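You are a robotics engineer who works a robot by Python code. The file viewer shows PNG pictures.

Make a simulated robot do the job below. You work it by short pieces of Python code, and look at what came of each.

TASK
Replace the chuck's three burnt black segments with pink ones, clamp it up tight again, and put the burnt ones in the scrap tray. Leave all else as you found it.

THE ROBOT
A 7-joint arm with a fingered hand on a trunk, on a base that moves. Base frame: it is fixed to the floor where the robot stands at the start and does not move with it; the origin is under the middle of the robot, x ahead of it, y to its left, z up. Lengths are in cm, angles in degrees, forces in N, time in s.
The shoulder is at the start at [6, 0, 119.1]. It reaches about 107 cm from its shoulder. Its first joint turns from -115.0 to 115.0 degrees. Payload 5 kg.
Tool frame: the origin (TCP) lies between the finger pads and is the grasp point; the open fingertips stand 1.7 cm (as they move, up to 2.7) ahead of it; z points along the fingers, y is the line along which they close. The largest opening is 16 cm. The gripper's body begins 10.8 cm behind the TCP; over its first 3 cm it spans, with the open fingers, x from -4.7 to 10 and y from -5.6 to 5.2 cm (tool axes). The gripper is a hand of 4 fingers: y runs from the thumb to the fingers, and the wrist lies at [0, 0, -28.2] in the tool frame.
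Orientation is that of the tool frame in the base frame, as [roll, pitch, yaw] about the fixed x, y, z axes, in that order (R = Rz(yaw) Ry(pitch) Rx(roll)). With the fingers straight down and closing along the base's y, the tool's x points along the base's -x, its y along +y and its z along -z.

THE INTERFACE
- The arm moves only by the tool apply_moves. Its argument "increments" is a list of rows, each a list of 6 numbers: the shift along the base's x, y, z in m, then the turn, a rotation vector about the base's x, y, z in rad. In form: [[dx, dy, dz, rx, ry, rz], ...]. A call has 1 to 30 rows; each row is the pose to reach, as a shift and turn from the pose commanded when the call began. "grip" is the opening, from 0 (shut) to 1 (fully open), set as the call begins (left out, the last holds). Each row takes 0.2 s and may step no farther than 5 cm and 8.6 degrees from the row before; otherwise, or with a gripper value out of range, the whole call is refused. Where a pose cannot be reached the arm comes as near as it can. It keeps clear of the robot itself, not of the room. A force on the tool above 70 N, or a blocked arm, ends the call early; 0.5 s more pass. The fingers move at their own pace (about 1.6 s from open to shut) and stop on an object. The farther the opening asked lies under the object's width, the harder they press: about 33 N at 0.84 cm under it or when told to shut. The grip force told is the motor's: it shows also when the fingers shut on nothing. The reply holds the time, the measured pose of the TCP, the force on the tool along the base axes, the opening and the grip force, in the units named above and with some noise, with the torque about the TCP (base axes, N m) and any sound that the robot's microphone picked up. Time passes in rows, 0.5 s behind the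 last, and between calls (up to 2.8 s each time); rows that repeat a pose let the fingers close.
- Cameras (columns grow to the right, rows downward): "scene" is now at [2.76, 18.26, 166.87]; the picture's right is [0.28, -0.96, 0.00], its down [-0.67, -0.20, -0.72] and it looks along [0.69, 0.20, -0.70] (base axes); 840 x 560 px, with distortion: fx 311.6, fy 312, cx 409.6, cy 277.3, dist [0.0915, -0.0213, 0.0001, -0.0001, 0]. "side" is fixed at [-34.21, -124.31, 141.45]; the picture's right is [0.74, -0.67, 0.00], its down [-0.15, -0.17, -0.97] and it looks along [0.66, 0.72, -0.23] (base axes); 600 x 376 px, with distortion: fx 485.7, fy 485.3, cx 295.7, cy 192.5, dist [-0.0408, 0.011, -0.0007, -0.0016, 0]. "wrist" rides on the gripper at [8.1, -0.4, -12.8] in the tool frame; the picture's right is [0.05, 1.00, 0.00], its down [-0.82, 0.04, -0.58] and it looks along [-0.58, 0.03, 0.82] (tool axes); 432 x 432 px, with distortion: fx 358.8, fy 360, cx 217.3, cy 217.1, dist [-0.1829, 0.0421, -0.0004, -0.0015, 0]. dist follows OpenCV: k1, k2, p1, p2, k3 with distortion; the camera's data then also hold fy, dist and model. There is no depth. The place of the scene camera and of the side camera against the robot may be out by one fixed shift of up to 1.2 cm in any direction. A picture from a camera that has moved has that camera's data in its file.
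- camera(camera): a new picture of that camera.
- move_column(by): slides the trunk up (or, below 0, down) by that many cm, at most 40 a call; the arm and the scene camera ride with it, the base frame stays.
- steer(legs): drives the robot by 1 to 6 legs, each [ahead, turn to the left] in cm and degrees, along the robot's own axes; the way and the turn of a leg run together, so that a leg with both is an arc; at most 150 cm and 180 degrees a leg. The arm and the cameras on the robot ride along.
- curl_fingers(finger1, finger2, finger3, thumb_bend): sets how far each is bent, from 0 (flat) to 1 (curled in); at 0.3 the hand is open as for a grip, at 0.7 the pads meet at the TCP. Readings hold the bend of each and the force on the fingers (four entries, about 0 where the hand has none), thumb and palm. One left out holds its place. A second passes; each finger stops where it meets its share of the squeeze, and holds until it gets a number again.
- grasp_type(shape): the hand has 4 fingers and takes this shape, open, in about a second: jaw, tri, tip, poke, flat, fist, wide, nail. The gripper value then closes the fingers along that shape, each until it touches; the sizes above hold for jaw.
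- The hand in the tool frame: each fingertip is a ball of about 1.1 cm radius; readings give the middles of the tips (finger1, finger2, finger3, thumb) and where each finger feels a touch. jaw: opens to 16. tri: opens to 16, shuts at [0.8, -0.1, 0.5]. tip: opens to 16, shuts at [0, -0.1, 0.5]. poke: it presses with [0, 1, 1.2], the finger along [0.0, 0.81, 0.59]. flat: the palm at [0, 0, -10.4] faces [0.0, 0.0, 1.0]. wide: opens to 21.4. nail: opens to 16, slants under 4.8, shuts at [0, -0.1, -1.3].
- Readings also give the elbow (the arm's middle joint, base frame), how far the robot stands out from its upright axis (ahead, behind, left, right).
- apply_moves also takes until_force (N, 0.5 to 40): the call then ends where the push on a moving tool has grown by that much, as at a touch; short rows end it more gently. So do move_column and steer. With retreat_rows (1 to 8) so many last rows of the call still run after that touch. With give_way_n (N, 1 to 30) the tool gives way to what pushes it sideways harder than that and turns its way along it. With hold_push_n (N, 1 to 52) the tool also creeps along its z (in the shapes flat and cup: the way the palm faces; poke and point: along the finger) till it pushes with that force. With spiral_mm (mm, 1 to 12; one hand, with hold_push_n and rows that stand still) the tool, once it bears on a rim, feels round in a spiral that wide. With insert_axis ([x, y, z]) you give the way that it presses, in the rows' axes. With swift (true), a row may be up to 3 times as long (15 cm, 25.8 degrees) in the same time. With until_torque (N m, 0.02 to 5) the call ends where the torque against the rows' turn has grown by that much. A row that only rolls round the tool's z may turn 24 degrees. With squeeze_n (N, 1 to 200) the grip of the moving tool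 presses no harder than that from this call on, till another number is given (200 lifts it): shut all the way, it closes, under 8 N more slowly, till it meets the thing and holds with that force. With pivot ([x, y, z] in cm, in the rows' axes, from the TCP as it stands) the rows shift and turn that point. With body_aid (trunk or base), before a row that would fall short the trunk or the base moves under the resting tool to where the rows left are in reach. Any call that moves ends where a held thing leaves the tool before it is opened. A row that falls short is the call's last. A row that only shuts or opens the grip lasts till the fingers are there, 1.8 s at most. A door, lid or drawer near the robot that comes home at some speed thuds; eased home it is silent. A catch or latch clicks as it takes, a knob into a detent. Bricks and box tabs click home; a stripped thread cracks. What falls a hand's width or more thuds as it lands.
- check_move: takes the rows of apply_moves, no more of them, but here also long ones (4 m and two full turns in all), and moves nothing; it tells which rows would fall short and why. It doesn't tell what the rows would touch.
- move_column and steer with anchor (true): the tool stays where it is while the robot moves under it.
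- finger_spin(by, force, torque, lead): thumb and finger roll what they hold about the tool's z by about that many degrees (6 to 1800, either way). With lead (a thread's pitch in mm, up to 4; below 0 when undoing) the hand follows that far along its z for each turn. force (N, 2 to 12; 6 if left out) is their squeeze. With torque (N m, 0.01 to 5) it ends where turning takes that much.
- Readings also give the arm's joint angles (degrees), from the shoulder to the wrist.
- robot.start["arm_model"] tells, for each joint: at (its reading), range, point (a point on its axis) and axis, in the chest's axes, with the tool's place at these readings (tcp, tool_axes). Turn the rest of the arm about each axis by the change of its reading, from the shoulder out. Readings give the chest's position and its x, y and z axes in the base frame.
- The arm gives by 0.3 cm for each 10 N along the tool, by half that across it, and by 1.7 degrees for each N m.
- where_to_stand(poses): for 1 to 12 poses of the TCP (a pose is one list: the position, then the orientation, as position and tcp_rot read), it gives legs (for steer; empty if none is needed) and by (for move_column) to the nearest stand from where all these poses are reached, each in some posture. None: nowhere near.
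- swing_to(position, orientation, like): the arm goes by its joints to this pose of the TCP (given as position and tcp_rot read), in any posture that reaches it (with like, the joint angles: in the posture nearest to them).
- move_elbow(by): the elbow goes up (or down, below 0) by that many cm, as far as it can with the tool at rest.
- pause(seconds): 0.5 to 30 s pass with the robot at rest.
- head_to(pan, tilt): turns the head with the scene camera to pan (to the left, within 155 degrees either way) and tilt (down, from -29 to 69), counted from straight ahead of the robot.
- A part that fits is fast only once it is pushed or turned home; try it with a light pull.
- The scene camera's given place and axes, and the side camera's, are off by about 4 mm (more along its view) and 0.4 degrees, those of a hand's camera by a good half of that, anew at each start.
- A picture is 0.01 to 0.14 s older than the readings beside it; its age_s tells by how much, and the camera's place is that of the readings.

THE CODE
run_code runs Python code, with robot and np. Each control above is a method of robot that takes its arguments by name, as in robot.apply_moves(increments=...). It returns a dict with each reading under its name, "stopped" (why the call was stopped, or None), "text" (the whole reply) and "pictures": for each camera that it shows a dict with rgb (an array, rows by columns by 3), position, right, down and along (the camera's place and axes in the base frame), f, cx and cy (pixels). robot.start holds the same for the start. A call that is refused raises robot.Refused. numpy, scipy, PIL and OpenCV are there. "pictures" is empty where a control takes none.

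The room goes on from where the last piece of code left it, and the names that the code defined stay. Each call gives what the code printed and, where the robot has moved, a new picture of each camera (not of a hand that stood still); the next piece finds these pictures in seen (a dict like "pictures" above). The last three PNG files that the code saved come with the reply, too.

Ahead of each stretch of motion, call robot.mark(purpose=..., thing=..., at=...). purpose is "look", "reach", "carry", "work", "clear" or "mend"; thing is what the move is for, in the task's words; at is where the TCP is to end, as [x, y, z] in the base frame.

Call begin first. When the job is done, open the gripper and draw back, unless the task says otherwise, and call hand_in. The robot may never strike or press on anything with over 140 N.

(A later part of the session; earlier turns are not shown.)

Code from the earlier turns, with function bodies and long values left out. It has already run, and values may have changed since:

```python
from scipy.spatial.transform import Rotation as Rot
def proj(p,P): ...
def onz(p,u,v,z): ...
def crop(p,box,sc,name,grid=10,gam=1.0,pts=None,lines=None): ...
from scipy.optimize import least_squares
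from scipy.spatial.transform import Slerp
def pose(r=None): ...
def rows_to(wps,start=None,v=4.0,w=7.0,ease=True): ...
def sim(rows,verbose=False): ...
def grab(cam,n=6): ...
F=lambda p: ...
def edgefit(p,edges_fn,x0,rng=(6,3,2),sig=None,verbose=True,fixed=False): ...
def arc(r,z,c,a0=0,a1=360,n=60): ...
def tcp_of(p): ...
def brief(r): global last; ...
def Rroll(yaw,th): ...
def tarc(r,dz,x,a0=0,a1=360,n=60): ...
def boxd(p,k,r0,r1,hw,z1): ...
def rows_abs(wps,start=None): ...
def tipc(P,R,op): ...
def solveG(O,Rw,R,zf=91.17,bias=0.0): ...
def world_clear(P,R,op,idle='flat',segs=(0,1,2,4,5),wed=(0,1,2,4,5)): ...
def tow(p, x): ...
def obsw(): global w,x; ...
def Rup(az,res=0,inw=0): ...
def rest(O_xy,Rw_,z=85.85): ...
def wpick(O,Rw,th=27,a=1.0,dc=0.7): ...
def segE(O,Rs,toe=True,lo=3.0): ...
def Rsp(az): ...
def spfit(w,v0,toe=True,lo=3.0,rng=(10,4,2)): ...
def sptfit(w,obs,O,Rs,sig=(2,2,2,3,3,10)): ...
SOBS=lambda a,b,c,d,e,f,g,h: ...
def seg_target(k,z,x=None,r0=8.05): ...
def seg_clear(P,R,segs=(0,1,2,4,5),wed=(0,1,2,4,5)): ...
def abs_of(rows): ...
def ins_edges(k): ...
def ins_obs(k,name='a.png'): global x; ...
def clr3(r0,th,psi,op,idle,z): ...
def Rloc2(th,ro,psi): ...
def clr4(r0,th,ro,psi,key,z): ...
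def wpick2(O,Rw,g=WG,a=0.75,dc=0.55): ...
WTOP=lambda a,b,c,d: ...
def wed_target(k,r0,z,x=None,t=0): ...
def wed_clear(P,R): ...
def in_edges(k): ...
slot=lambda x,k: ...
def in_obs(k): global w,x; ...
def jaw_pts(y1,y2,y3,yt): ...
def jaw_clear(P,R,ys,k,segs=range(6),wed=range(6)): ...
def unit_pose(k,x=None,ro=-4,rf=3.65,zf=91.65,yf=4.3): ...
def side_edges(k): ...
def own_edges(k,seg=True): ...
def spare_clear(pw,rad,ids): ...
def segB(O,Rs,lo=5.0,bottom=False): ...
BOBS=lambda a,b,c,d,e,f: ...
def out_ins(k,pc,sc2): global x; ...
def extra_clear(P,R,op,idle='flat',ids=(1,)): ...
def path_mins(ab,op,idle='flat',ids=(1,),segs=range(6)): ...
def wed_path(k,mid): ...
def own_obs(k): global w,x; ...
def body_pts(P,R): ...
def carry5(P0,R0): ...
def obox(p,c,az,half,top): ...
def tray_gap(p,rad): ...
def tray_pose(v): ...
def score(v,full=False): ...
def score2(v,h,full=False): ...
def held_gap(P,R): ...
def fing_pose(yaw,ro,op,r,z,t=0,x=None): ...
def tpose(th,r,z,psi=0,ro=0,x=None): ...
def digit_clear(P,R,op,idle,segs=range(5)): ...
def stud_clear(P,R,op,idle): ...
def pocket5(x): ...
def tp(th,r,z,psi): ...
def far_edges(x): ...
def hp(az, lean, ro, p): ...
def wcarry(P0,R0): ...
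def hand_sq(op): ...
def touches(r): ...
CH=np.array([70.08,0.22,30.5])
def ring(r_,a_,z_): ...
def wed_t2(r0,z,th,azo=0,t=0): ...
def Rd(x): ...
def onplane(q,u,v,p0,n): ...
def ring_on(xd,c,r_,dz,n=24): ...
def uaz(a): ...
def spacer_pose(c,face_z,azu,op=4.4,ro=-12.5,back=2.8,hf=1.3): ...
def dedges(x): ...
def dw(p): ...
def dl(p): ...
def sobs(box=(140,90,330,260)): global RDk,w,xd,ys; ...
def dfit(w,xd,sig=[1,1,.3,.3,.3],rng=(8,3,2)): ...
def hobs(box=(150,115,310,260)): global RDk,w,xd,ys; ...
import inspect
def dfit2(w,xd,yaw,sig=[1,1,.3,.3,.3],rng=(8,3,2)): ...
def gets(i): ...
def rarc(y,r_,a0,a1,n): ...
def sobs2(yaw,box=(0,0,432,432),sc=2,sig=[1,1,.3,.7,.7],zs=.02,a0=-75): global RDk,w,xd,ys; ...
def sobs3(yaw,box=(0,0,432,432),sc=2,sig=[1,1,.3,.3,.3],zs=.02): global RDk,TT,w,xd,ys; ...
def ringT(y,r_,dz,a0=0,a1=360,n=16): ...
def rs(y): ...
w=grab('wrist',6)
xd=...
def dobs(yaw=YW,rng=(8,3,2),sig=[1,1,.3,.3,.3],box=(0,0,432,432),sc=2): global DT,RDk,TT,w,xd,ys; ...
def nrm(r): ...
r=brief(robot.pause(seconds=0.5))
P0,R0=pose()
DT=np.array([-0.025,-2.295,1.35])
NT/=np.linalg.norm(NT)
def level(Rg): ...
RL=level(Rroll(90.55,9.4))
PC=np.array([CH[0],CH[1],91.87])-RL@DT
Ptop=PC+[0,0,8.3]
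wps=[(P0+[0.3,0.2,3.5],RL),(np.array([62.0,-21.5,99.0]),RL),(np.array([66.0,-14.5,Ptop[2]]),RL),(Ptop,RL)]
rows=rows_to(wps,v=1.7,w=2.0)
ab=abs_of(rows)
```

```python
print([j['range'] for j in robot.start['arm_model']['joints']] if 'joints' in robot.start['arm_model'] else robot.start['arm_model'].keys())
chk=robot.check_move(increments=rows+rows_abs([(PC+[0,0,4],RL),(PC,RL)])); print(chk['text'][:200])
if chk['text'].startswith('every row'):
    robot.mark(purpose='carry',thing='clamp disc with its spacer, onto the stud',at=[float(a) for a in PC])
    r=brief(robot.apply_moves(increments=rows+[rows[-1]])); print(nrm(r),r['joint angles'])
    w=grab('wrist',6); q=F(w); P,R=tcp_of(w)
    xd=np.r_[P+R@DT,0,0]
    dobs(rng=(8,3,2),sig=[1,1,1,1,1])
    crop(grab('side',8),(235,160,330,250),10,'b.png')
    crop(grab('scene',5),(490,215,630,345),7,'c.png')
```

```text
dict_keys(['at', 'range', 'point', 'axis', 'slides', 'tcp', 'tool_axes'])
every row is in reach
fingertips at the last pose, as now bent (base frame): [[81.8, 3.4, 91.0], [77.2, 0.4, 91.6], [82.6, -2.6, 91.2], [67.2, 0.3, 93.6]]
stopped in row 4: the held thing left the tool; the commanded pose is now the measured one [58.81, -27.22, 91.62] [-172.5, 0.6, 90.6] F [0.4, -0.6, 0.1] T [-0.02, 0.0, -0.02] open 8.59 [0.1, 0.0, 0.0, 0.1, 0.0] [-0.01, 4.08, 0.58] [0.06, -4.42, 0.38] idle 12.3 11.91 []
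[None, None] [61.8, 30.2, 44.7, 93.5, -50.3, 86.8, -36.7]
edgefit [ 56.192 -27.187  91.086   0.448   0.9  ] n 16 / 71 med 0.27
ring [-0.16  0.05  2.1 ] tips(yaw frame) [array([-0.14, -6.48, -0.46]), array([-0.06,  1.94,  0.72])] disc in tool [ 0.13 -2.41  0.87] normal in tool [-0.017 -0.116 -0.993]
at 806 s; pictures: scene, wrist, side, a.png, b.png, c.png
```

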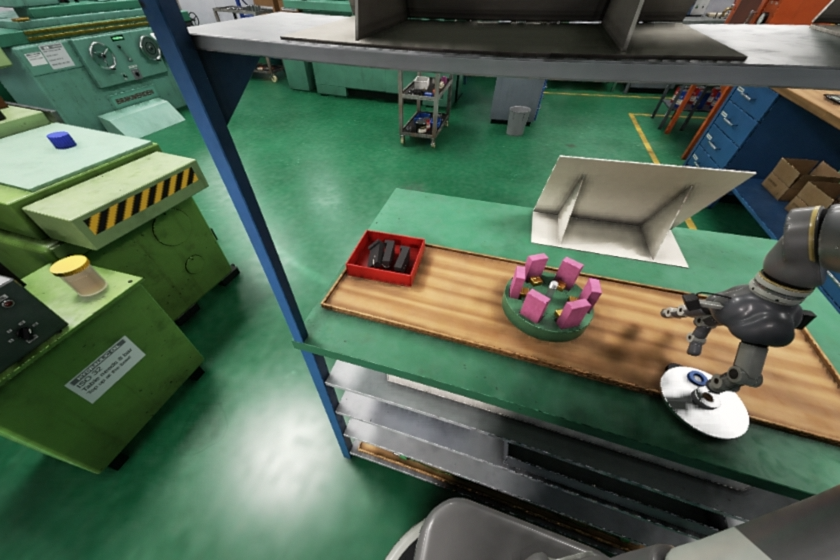

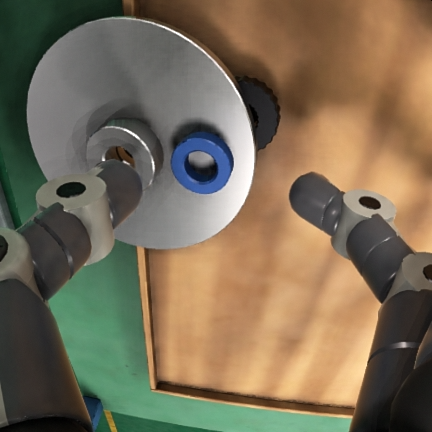

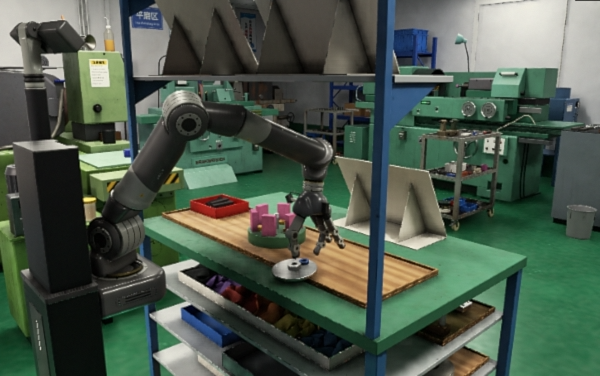

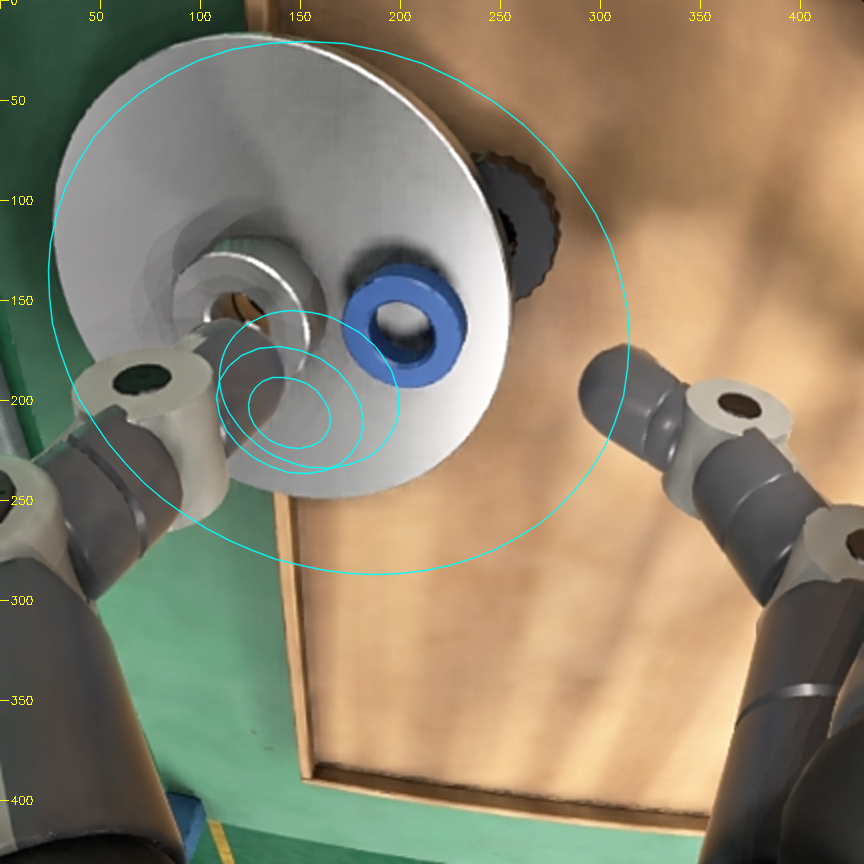

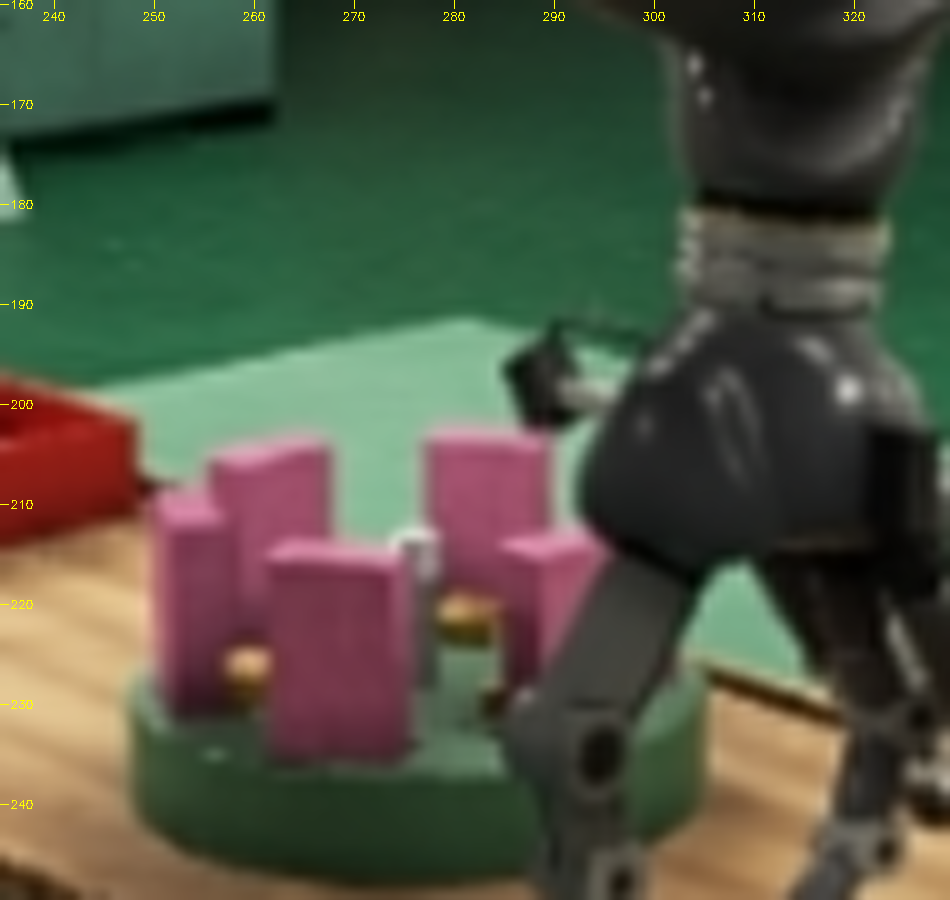

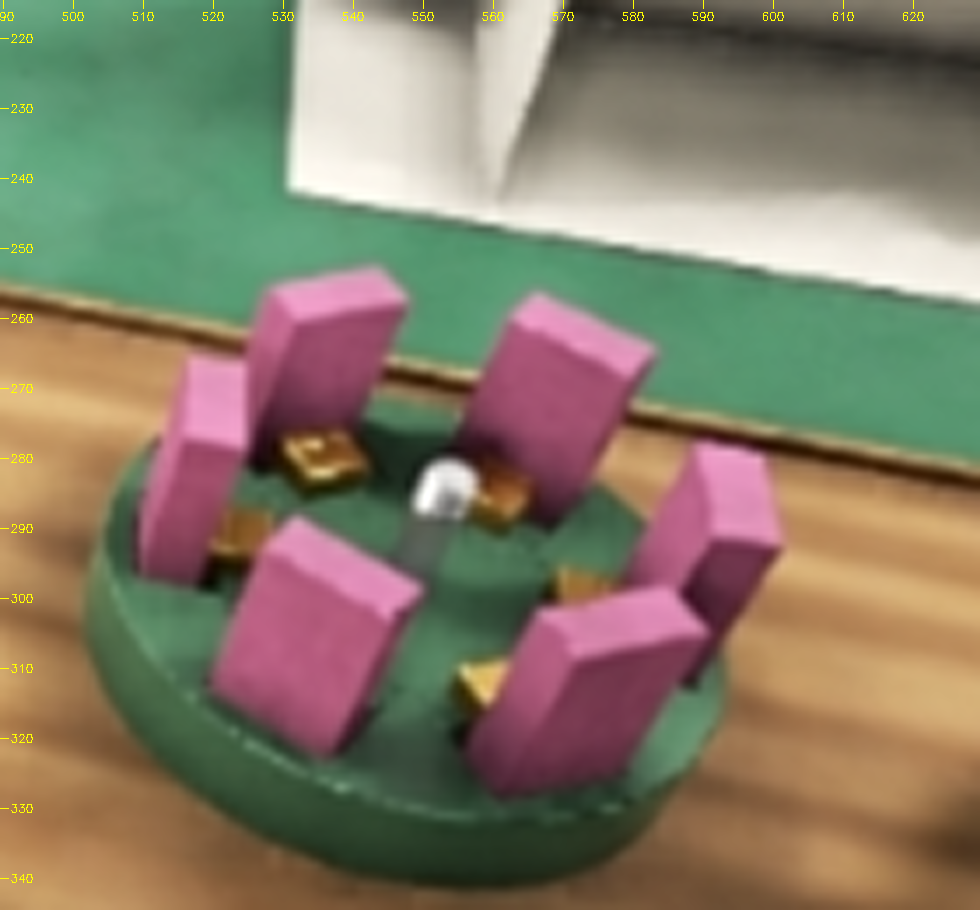

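```python
w=grab('wrist',6); q=F(w); P,R=tcp_of(w)
pts=np.array([(118,17),(160,26),(200,52),(230,85),(249,125),(254,165),(245,205),(220,235),(170,249),(130,242),(45,175),(30,135),(28,100),(45,55),(80,26)])
hp=np.array([(87,150),(95,133),(115,126),(138,134),(152,152),(155,170)])
def rs(x):
    c=proj(q,tarc(6.6,0,x,n=720)); h=proj(q,tarc(1.86,1.3,x,n=360))
    return [np.min(np.linalg.norm(c-p,axis=1)) for p in pts]+[np.min(np.linalg.norm(h-p,axis=1)) for p in hp]
so=least_squares(rs,[53.2,-27.2,87.4,0,-10]); print(so.x.round(2),np.round(so.fun,1))
xd=edgefit(w,lambda x:[tarc(6.6,0,x,-100,185,70),tarc(1.9,1.3,x,0,170,14)],so.x,rng=(3,2,2)); RDk=Rd(xd); nD=RDk[:,2]
s0=dl(onplane(q,202,165,xd[:3]+0.8*nD,nD))
yy=edgefit(w,lambda y:[ring_on(xd,y,1.49,0.8),ring_on(xd,y,0.84,0.8,14)],s0[:2],rng=(3,2,2)); ys=np.r_[yy,.8]; print('spacer',dw(ys),np.hypot(*yy))
nf=edgefit(w,lambda y:[arc(1.86,87.05,y,-80,90,20)],onz(q,247,116,87.05)[:2],rng=(6,3,2)); print('nut',nf)
print('rim',[onz(q,u,v,86.6).round(2) for u,v in((124,5),(133,5),(139,300),(145,300),(149,380),(155,380))])
print('disc low/high underside',dw([-6.6,0,-.77]).round(2),dw([6.6,0,-.77]).round(2))
crop(w,(0,0,330,270),3,'a.png',grid=20,gam=.8,lines=[proj(q,l) for l in [tarc(6.6,0,xd),tarc(1.9,1.3,xd),ring_on(xd,ys,1.49,.8),arc(1.86,87.05,nf)]])
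crop(grab('side',8),(255,240,335,300),12,'b.png')
crop(grab('scene',5),(640,345,780,465),7,'c.png')
```

```text
[ 53.67 -27.51  87.81   0.37  -6.58] [1.5 0.6 2.3 2.  1.3 0.6 1.5 2.6 0.3 1.5 0.7 0.4 0.4 0.4 0.4 0.6 0.3 0.8
 2.2 1.8 0.7]
edgefit [ 53.639 -27.44   87.828  -0.25   -5.679] n 82 / 82 med 0.26
edgefit [4.062 0.08 ] n 36 / 36 med 0.36
spacer [ 57.601 -27.355  89.025] 4.0623465623630475
edgefit [ 59.32  -25.177] n 14 / 19 med 0.42
nut [ 59.32  -25.177]
rim [array([ 53.26, -20.41,  86.6 ]), array([ 53.71, -20.4 ,  86.6 ]), array([ 52.73, -40.75,  86.6 ]), array([ 53.22, -40.63,  86.6 ]), array([ 52.65, -53.03,  86.6 ]), array([ 53.29, -52.81,  86.6 ])]
disc low/high underside [ 47.15 -27.44  86.41] [ 60.28 -27.44  87.71]
at 806 s; pictures: a.png, b.png, c.png
```

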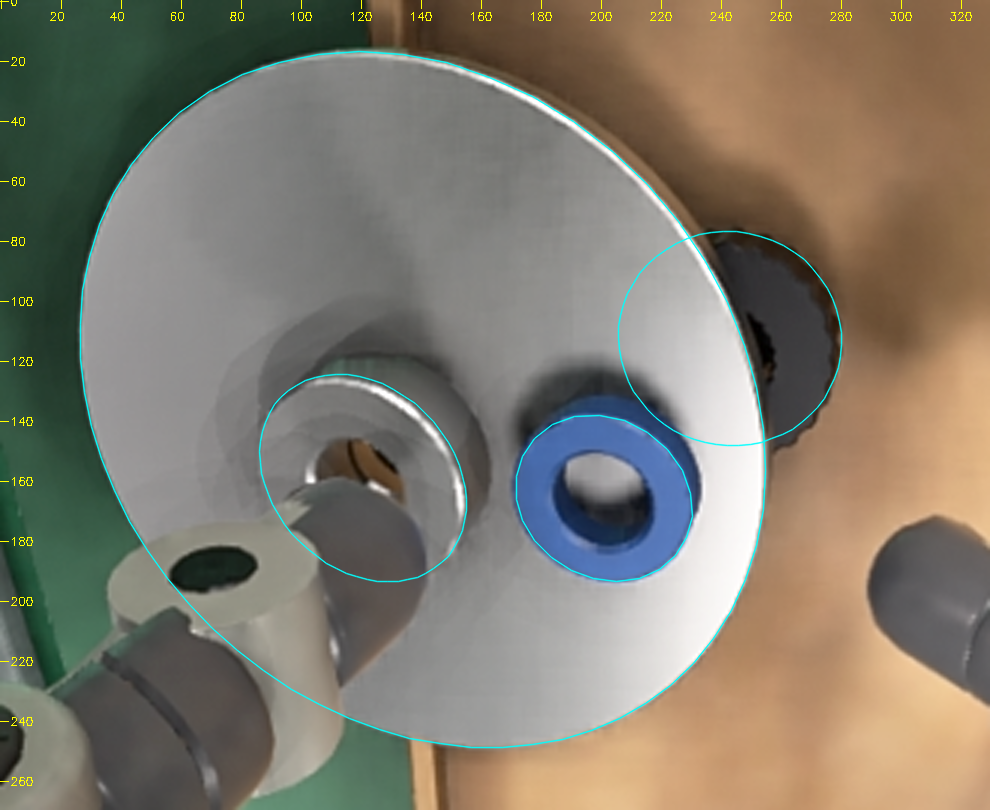

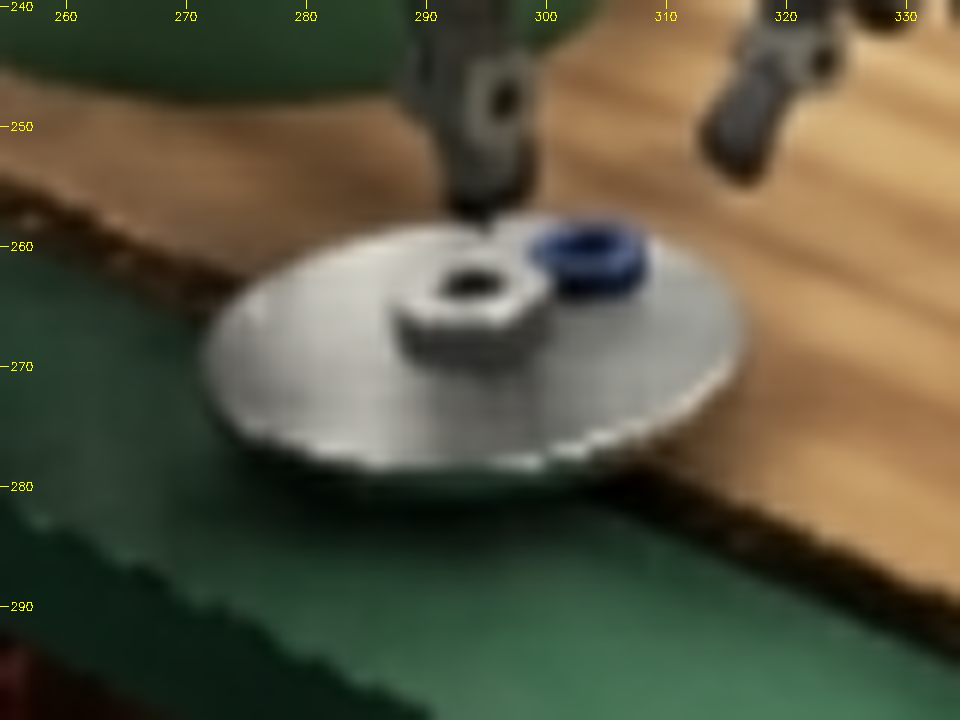

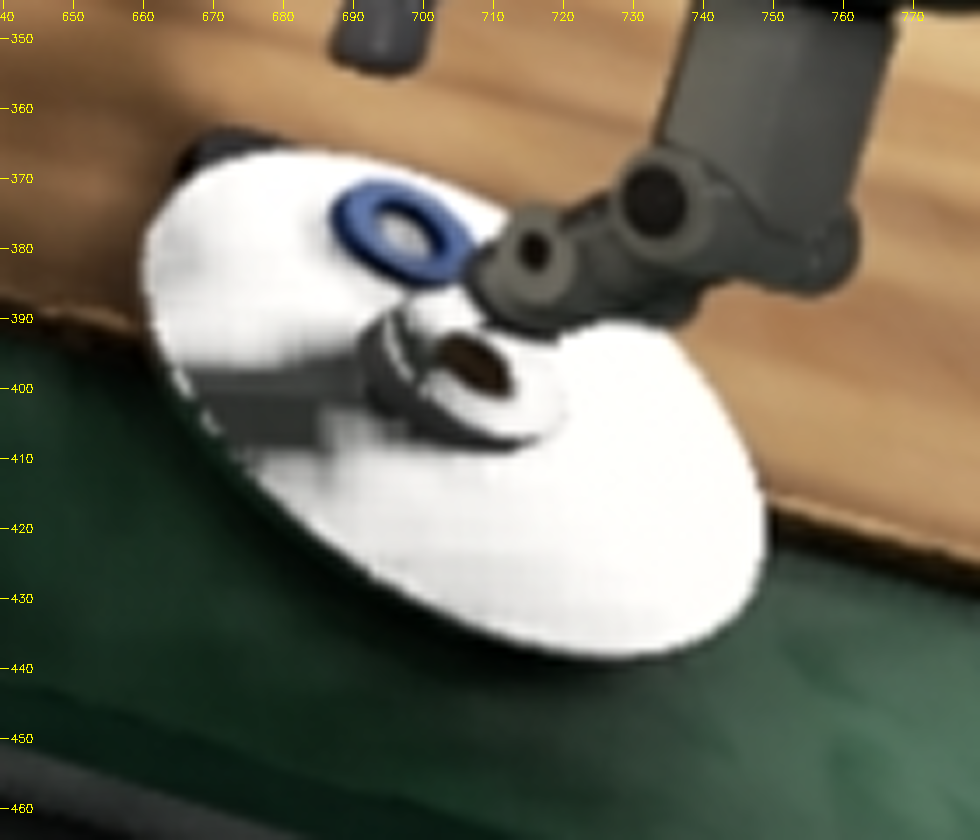

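```python
def tp(u,v,x_): return (R.T@(onplane(q,u,v,P+R[:,0]*x_,R[:,0])-P)).round(2)
print('tip shape op6.4: th distal',tp(71,189,1.2),'fi distal',tp(369,203,1.15),'th mid',tp(-5,247,1.45),'fi mid',tp(433,273,1.15))
print('nail op3.4: th distal',tp(67,193,1.2),'fi distal',tp(361,211,1.15))
print('nail op2.2: th distal',tp(82,194,1.2),'fi distal',tp(341,209,1.15),'th mid',tp(-8,248,1.45),'fi mid',tp(436,274,1.15))
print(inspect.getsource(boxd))
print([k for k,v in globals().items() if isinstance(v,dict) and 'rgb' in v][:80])
```

```text
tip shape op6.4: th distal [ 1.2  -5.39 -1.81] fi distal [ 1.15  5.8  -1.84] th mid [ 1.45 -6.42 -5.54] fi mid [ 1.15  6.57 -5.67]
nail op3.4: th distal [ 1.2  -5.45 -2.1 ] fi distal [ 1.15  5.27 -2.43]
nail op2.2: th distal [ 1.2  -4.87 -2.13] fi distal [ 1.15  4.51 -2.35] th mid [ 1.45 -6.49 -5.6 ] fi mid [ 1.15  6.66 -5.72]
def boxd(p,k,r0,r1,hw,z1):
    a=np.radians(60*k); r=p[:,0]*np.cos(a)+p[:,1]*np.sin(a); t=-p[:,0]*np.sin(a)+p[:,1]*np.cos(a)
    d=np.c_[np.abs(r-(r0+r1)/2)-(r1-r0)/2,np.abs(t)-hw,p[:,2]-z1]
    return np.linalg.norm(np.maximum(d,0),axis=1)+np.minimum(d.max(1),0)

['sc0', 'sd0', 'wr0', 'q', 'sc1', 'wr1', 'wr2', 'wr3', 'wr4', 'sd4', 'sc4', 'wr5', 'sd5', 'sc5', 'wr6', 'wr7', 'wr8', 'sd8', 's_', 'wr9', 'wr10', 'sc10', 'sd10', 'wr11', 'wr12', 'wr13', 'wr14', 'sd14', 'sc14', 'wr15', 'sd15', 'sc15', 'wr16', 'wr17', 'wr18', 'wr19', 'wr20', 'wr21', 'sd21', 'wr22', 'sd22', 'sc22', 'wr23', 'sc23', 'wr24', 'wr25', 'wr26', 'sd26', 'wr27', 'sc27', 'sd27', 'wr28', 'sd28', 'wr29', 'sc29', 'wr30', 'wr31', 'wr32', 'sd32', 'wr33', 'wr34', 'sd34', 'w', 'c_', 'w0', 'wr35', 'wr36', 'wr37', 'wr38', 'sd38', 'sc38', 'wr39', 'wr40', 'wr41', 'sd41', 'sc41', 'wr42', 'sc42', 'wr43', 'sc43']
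at 806 s; pictures: none, as the robot has not moved
```

```python
YS=15; RS=RDk@Rroll(YS,1.0)
PS=dw(np.r_[ys[:2],0])-RS@np.array([0,-0.12,-0.15])
robot.mark(purpose='mend',thing='blue spacer, lying on the clamp disc after the slip',at=[float(a) for a in PS])
r=brief(robot.grasp_type(shape='nail'))
P0,R0=pose()
rows=rows_to([((P0+PS)/2+[0,0,2.9],Slerp([0,1],Rot.from_matrix([R0,RS]))(.5).as_matrix()),(PS+2.4*nD,RS)],v=1.5,w=7.5); sim(rows)
print([dl(a[0])[2].round(1) for a in abs_of(rows)])
r=brief(robot.apply_moves(increments=rows+[rows[-1]],grip=0.25))
def sobs4(yaw,box=(0,0,432,432),sc=2,sig=[1,1,.3,.3,.3],arcs=((60,135),(225,300))):
    global w,ys,xd,RDk,ST,q,P,R
    w=grab('wrist',5); q=F(w); P,R=tcp_of(w)
    xd=edgefit(w,lambda x:[tarc(6.6,0,x,yaw+a,yaw+b,int((b-a)/3)) for a,b in arcs]+[tarc(1.9,1.3,x,0,360,30)],xd,rng=(6,3,2),sig=sig); RDk=Rd(xd)
    ys=np.r_[edgefit(w,lambda y:[ring_on(xd,y,1.49,ys[2]),ring_on(xd,y,0.84,ys[2],14)],ys[:2],rng=(5,2,2)),ys[2]]
    ST=R.T@(dw(ys-[0,0,.8])-P); print('spacer bottom in tool',ST.round(2),'normal',(R.T@RDk[:,2]).round(3))
    crop(w,box,sc,'a.png',grid=20,gam=.8,lines=[proj(q,l) for l in [tarc(6.6,0,xd),tarc(1.9,1.3,xd),ring_on(xd,ys,1.49,ys[2]),ring_on(xd,ys,.84,ys[2])]])
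sobs4(YS,arcs=((-90,90),(150,200)))
```

```text
None [58.78, -27.25, 91.6] [-172.5, 0.6, 90.6] F [0.5, -0.2, -0.3] T [-0.02, -0.01, -0.01] open 15.91 [0.0, 0.0, 0.1, 0.0, 0.0] [0.02, 8.89, 0.65] [0.03, -8.78, 0.66] idle 12.4 12.32 []
n 13 end q [ 64.  19.  36. 106. -27.  63.  33.] max err 0.0 min shelf gap 8.6
[np.float64(3.3), np.float64(3.5), np.float64(3.7), np.float64(3.9), np.float64(4.1), np.float64(4.3), np.float64(4.2), np.float64(3.8), np.float64(3.5), np.float64(3.1), np.float64(2.7), np.float64(2.4), np.float64(2.2)]
None [57.51, -27.54, 90.45] [179.4, -5.4, 15.0] F [0.6, 0.0, -0.6] T [0.03, 0.0, 0.03] open 3.83 [0.0, 0.0, 0.1, 0.0, 0.0] [0.08, 3.06, -1.19] [0.07, -3.15, -1.34] idle 12.4 12.35 []
edgefit [ 53.548 -27.222  87.99   -0.281  -6.619] n 83 / 103 med 0.27
edgefit [4.05  0.189] n 36 / 36 med 0.37
spacer bottom in tool [ 0.11 -0.13  2.11] normal [-0.017 -0.023 -1.   ]
at 810 s; pictures: scene, wrist, side, a.png
```

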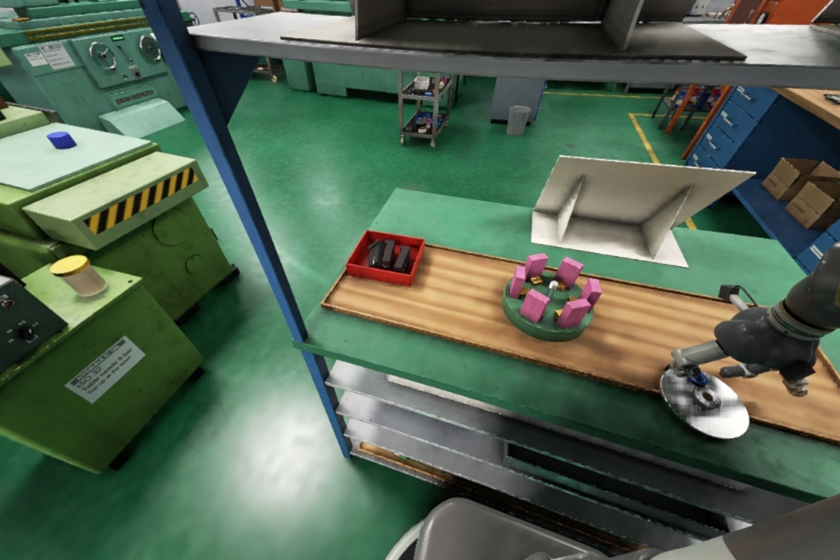

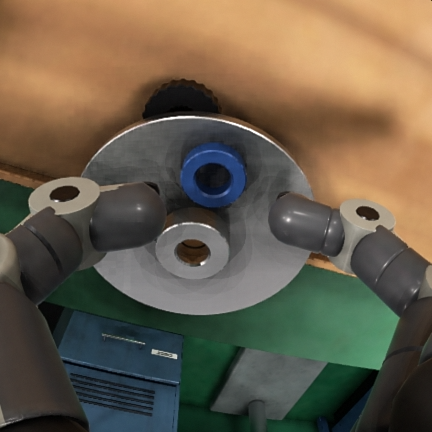

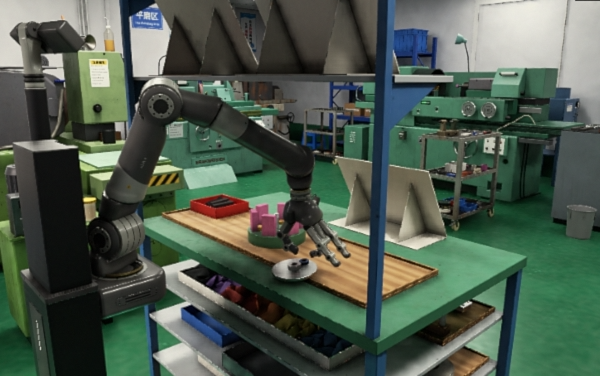

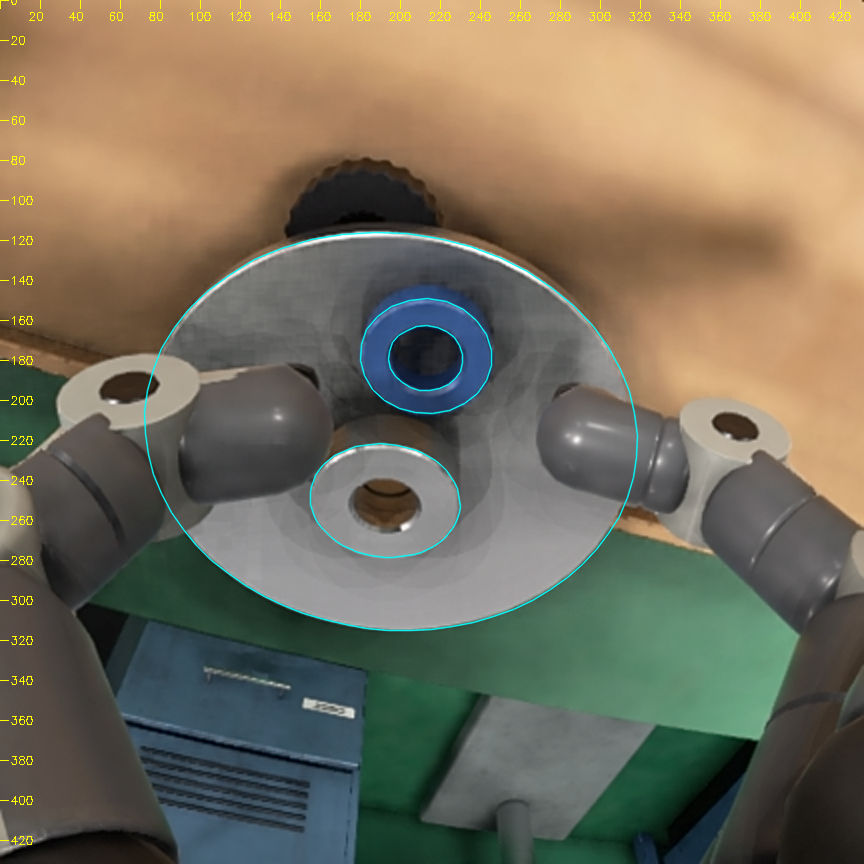

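```python
P0,R0=pose(); zt=R0[:,2]
sh=R0@np.array([0.09,-0.03,0]); rv=0.014*R0[:,1]-0.005*R0[:,0]
rows=[[float(a) for a in np.r_[(sh*min(1,(i+1)/2)+zt*d)/100,rv*min(1,(i+1)/2)]] for i,d in enumerate([0.4,1.0,1.55,1.85,2.05,2.18,2.3,2.42,2.54])]
r=brief(robot.apply_moves(increments=rows,until_force=3.0))
if r['stopped']:
    r=brief(robot.apply_moves(increments=[[0]*6]*8,grip=0.0,squeeze_n=5)); print(nrm(r))
w=grab('wrist',5); crop(w,(110,120,330,280),5,'a.png',grid=10,gam=.8)
```

```text
None [57.83, -27.47, 87.98] [178.8, -6.3, 15.2] F [-0.3, 0.5, 1.1] T [-0.01, 0.04, 0.01] open 3.92 [0.1, 0.9, 0.0, 0.0, 0.0] [0.0, 3.1, -1.2] [-0.01, -3.16, -1.42] idle 12.45 12.35 ['touch: [-, [-0.62, 2.45, -0.07], -, -]']
at 812 s; pictures: scene, wrist, side, a.png
```

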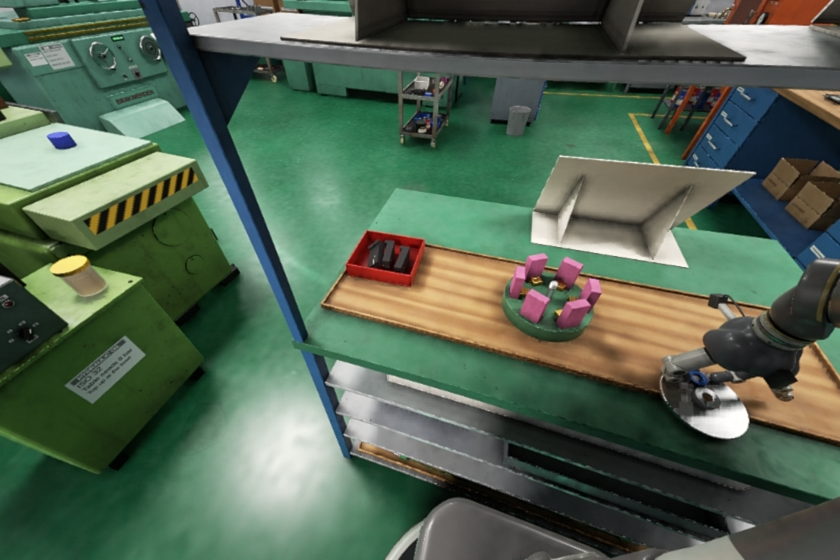

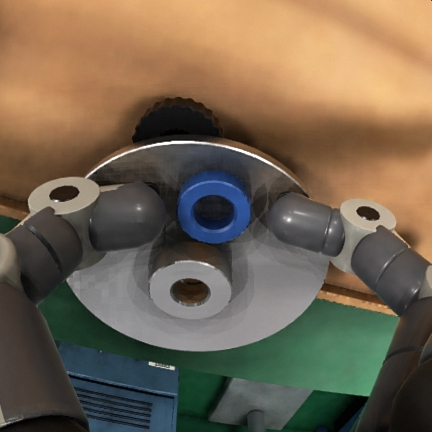

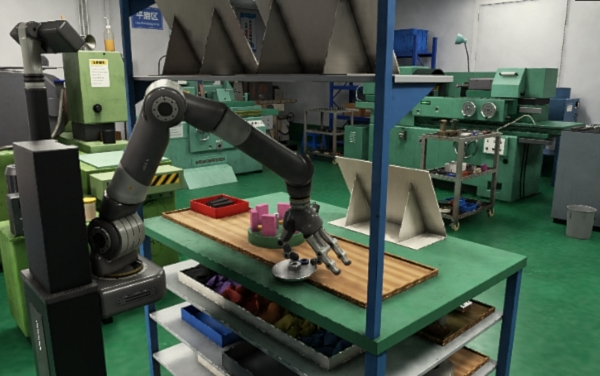

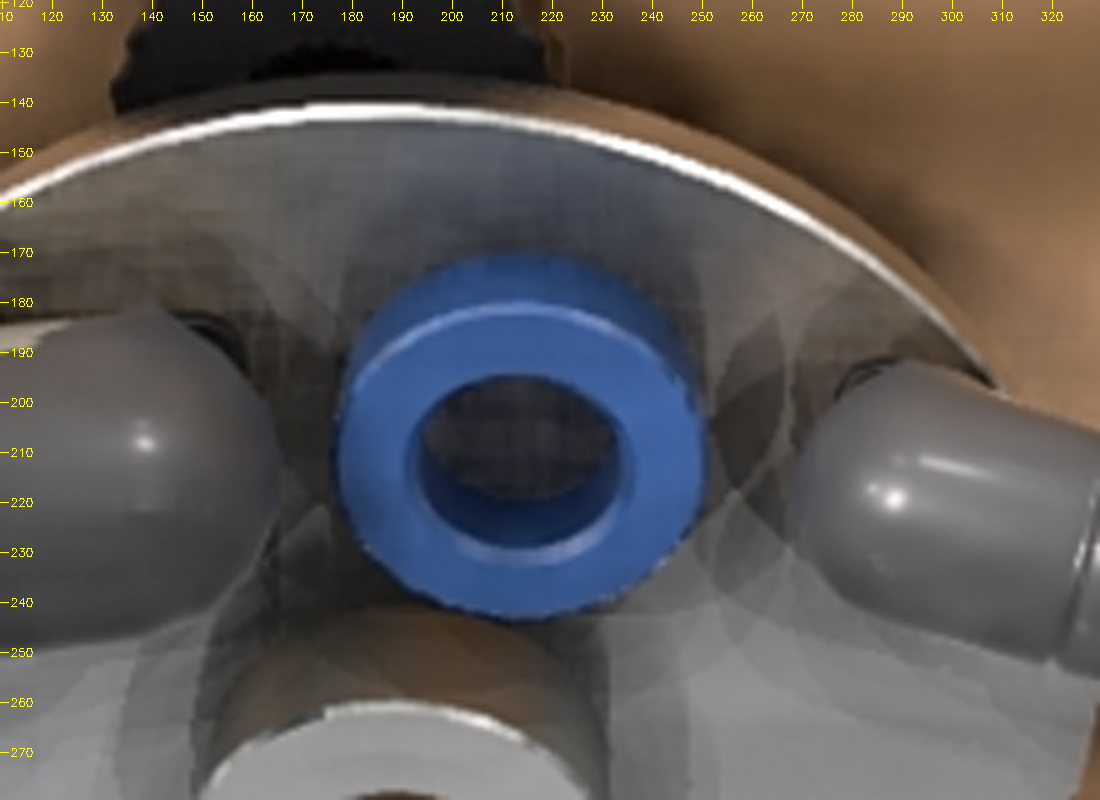

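```python
P0,R0=pose()
rv=-np.radians(1.2)*R0[:,0]-0.012*R0[:,1]; sh=0.07*R0[:,2]
rows=[[float(a) for a in np.r_[sh*t/100,rv*t]] for t in (.6,1,1)]
r=brief(robot.apply_moves(increments=rows,pivot=[float(a) for a in R0@[0,2.5,-0.07]]))
r=brief(robot.apply_moves(increments=[[0]*6]*7,grip=0.0,squeeze_n=5)); print(nrm(r))
w=grab('wrist',5); crop(w,(110,120,330,280),5,'a.png',grid=10,gam=.8)
```

```text
None [57.82, -27.45, 87.94] [177.9, -5.7, 15.2] F [0.4, 0.6, 2.8] T [0.09, 0.03, -0.01] open 3.97 [0.0, 0.1, 0.1, 0.0, 2.9] [0.0, 3.1, -1.2] [-0.01, -3.16, -1.42] idle 12.45 12.35 ['touch: [-, -, -, [0.01, -3.15, -0.09]]']
None [57.78, -27.48, 87.91] [177.8, -5.9, 15.2] F [-0.33, 0.42, 1.97] T [-0.01, -0.01, -0.03] open 2.37 [0.1, 4.7, 0.0, 0.0, 4.2] [-0.03, 2.06, -1.25] [0.03, -2.58, -1.45] idle 10.33 10.53 ['touch: [-, [0.03, 1.32, -0.84], -, [0.01, -1.76, -1.02]]']
[array([ 0.06, -0.74,  0.41]), array([-0.02,  0.82,  0.43])]
at 815 s; pictures: scene, wrist, side, a.png
```

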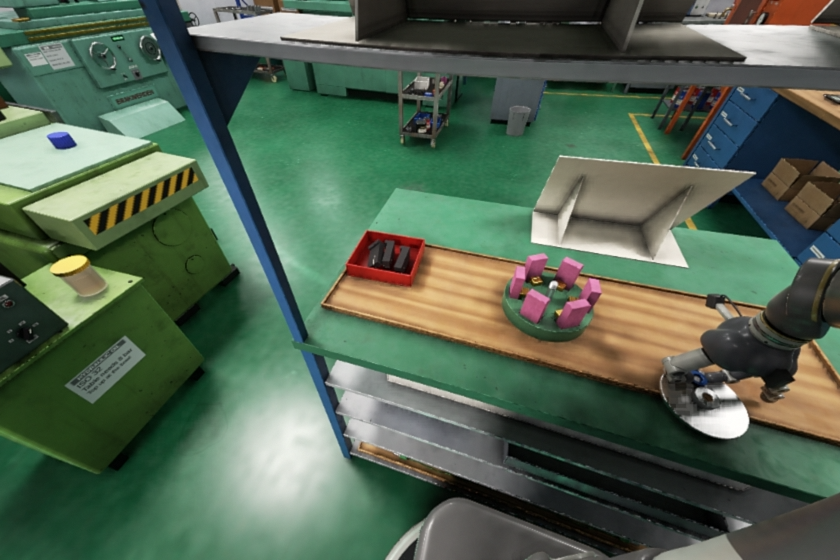

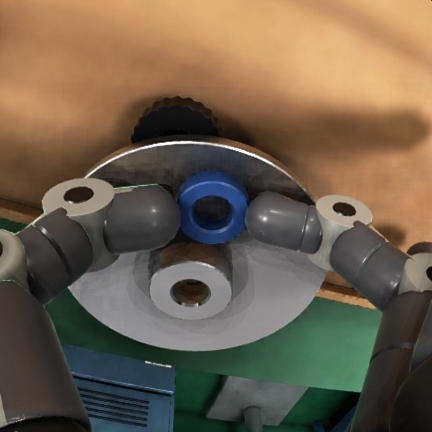

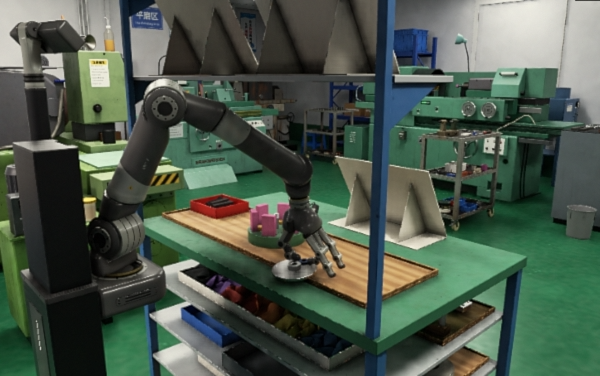

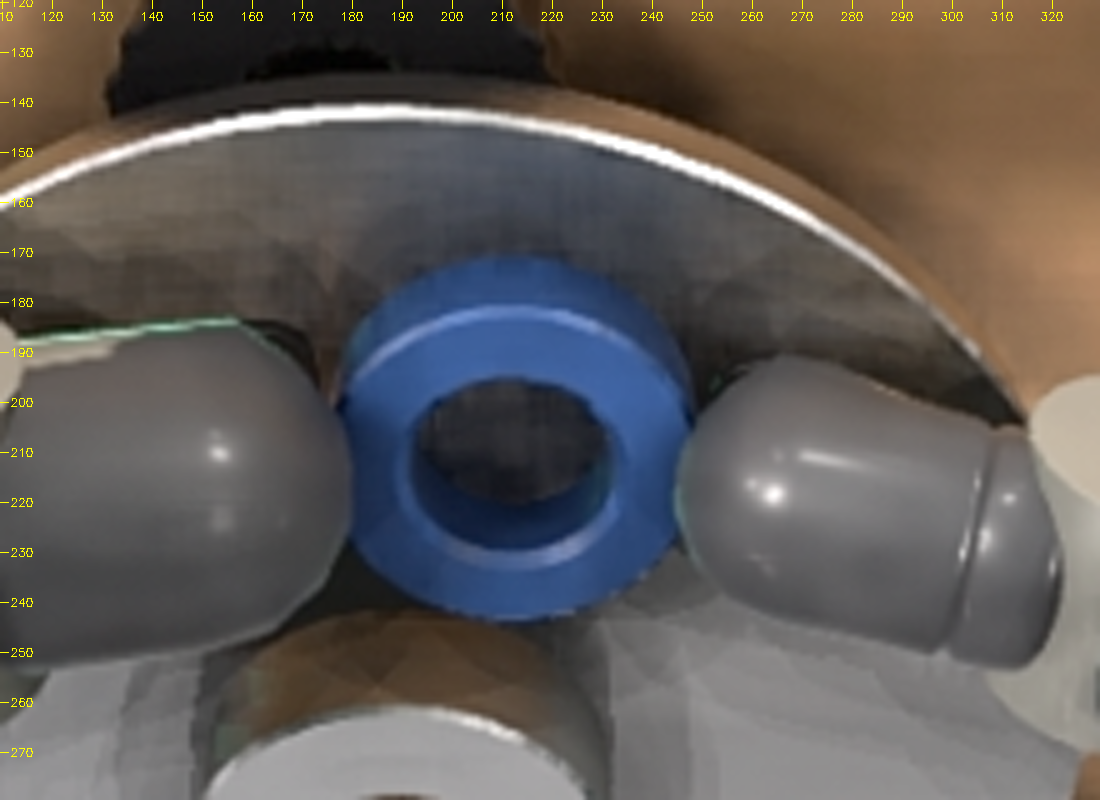

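```python
P0,R0=pose(); nD=RDk[:,2]
robot.mark(purpose='mend',thing="blue spacer back onto the disc's hub",at=[float(a) for a in dw([0,0,1.5])])
r=brief(robot.apply_moves(increments=rows_abs([(P0+a*nD,R0) for a in (0.5,1.3,2.1,2.4)]))); print(nrm(r))
w=grab('wrist',5); q=F(w); P,R=tcp_of(w); crop(w,(150,150,280,270),8,'a.png',grid=10,gam=.8)
```

```text
None [57.6, -27.46, 90.17] [177.8, -5.9, 15.2] F [0.1, 0.7, -0.3] T [0.0, 0.03, 0.02] open 2.16 [0.0, 4.2, 0.0, 0.1, 4.4] [-0.01, 1.91, -1.2] [-0.05, -2.58, -1.37] idle 10.06 9.98 ['touch: [-, [-0.12, 1.15, -0.83], -, [0.03, -1.82, -0.25]]']
[array([-0.11, -0.76,  0.37]), array([0.08, 0.76, 1.12])]
at 816 s; pictures: scene, wrist, side, a.png
```

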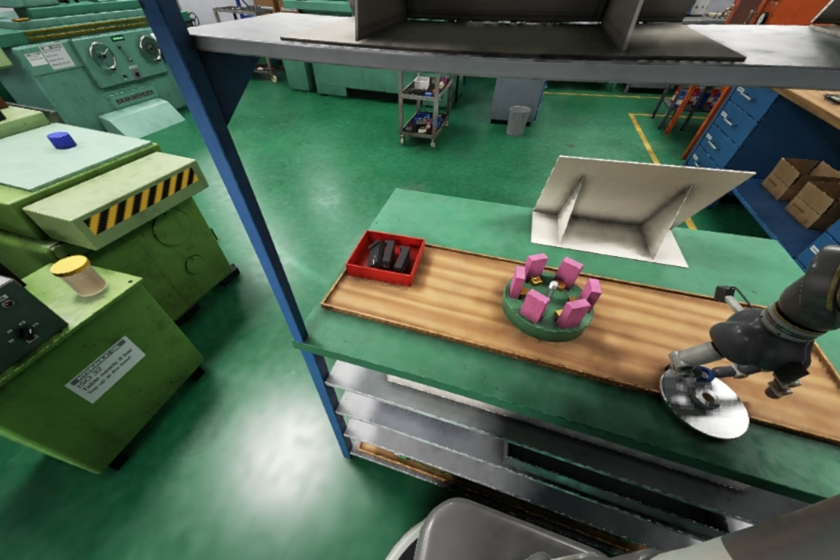

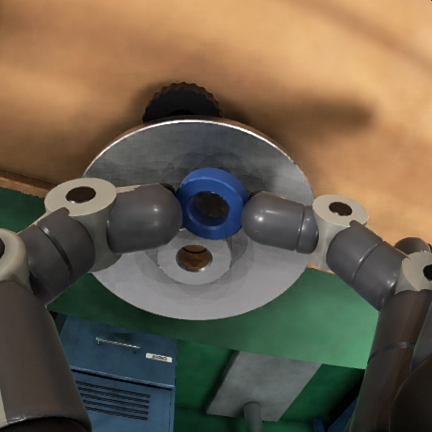

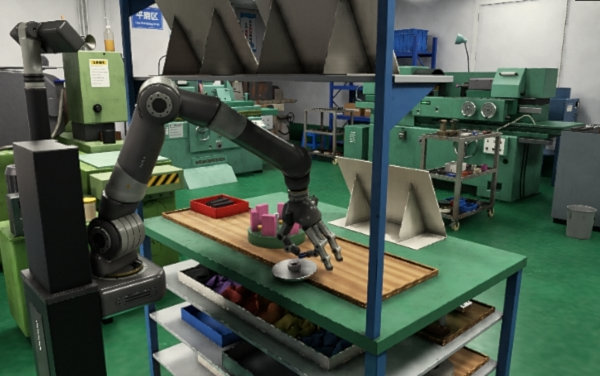

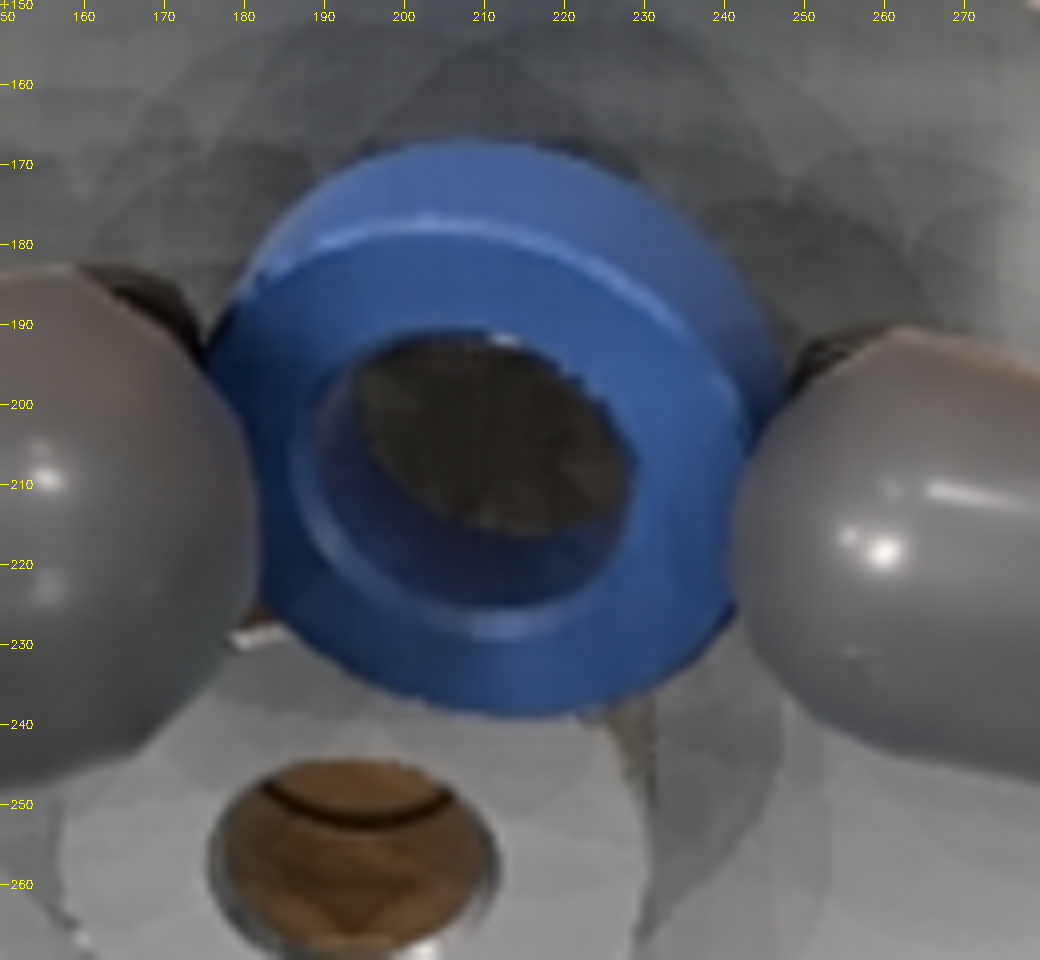

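```python
P0,R0=pose(); SPt=np.array([-0.08,-0.12,-0.2])
RS2=RDk@Rroll(YS,3.5)
PS2=dw([0,0,1.3+0.4+0.4])-RS2@SPt+(P0-P)
rows=rows_to([(PS2+0.25*nD+0.3*(P0-PS2),RS2),(PS2,RS2)],v=1.2,w=4); sim(rows)
r=brief(robot.apply_moves(increments=rows+[rows[-1]]))
def hubobs(yaw,box=(130,120,300,280)):
    global w,q,P,R,xd,RDk
    w=grab('wrist',5); q=F(w); P,R=tcp_of(w)
    xd=edgefit(w,lambda x:[tarc(6.6,0,x,yaw-80,yaw+80,50),tarc(6.6,0,x,yaw+150,yaw+210,20),tarc(1.9,1.3,x,yaw-50,yaw+50,14)],xd,rng=(8,3,2),sig=[1,1,.3,.3,.3]); RDk=Rd(xd)
    print('spacer bottom',dl(P+R@SPt).round(2),'disc in tool',(R.T@(xd[:3]-P)).round(2),(R.T@RDk[:,2]).round(3))
    crop(w,box,6,'a.png',grid=10,gam=.8,lines=[proj(q,l) for l in [tarc(1.9,1.3,xd),tarc(1.49,1.3,xd),tarc(1.49,2.1,xd)]])
hubobs(YS)
```

```text
n 6 end q [ 70.  16.  37. 111. -22.  62.  26.] max err 0.0 min shelf gap 10.0
None [53.43, -27.49, 89.9] [-178.8, -5.8, 14.9] F [-0.5, -0.5, -0.9] T [0.04, 0.01, 0.0] open 2.14 [0.0, 4.3, 0.0, 0.0, 4.3] [-0.01, 1.91, -1.2] [-0.05, -2.58, -1.37] idle 10.06 9.98 ['touch: [-, [-0.07, 1.11, -0.85], -, [-0.06, -1.88, -0.25]]']
edgefit [ 53.652 -27.302  87.838   0.152  -6.439] n 80 / 81 med 0.28
spacer bottom [-0.08  0.12  2.23] disc in tool [-0.02  0.13  2.02] [-0.008 -0.052 -0.999]
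at 817 s; pictures: scene, wrist, side, a.png
```

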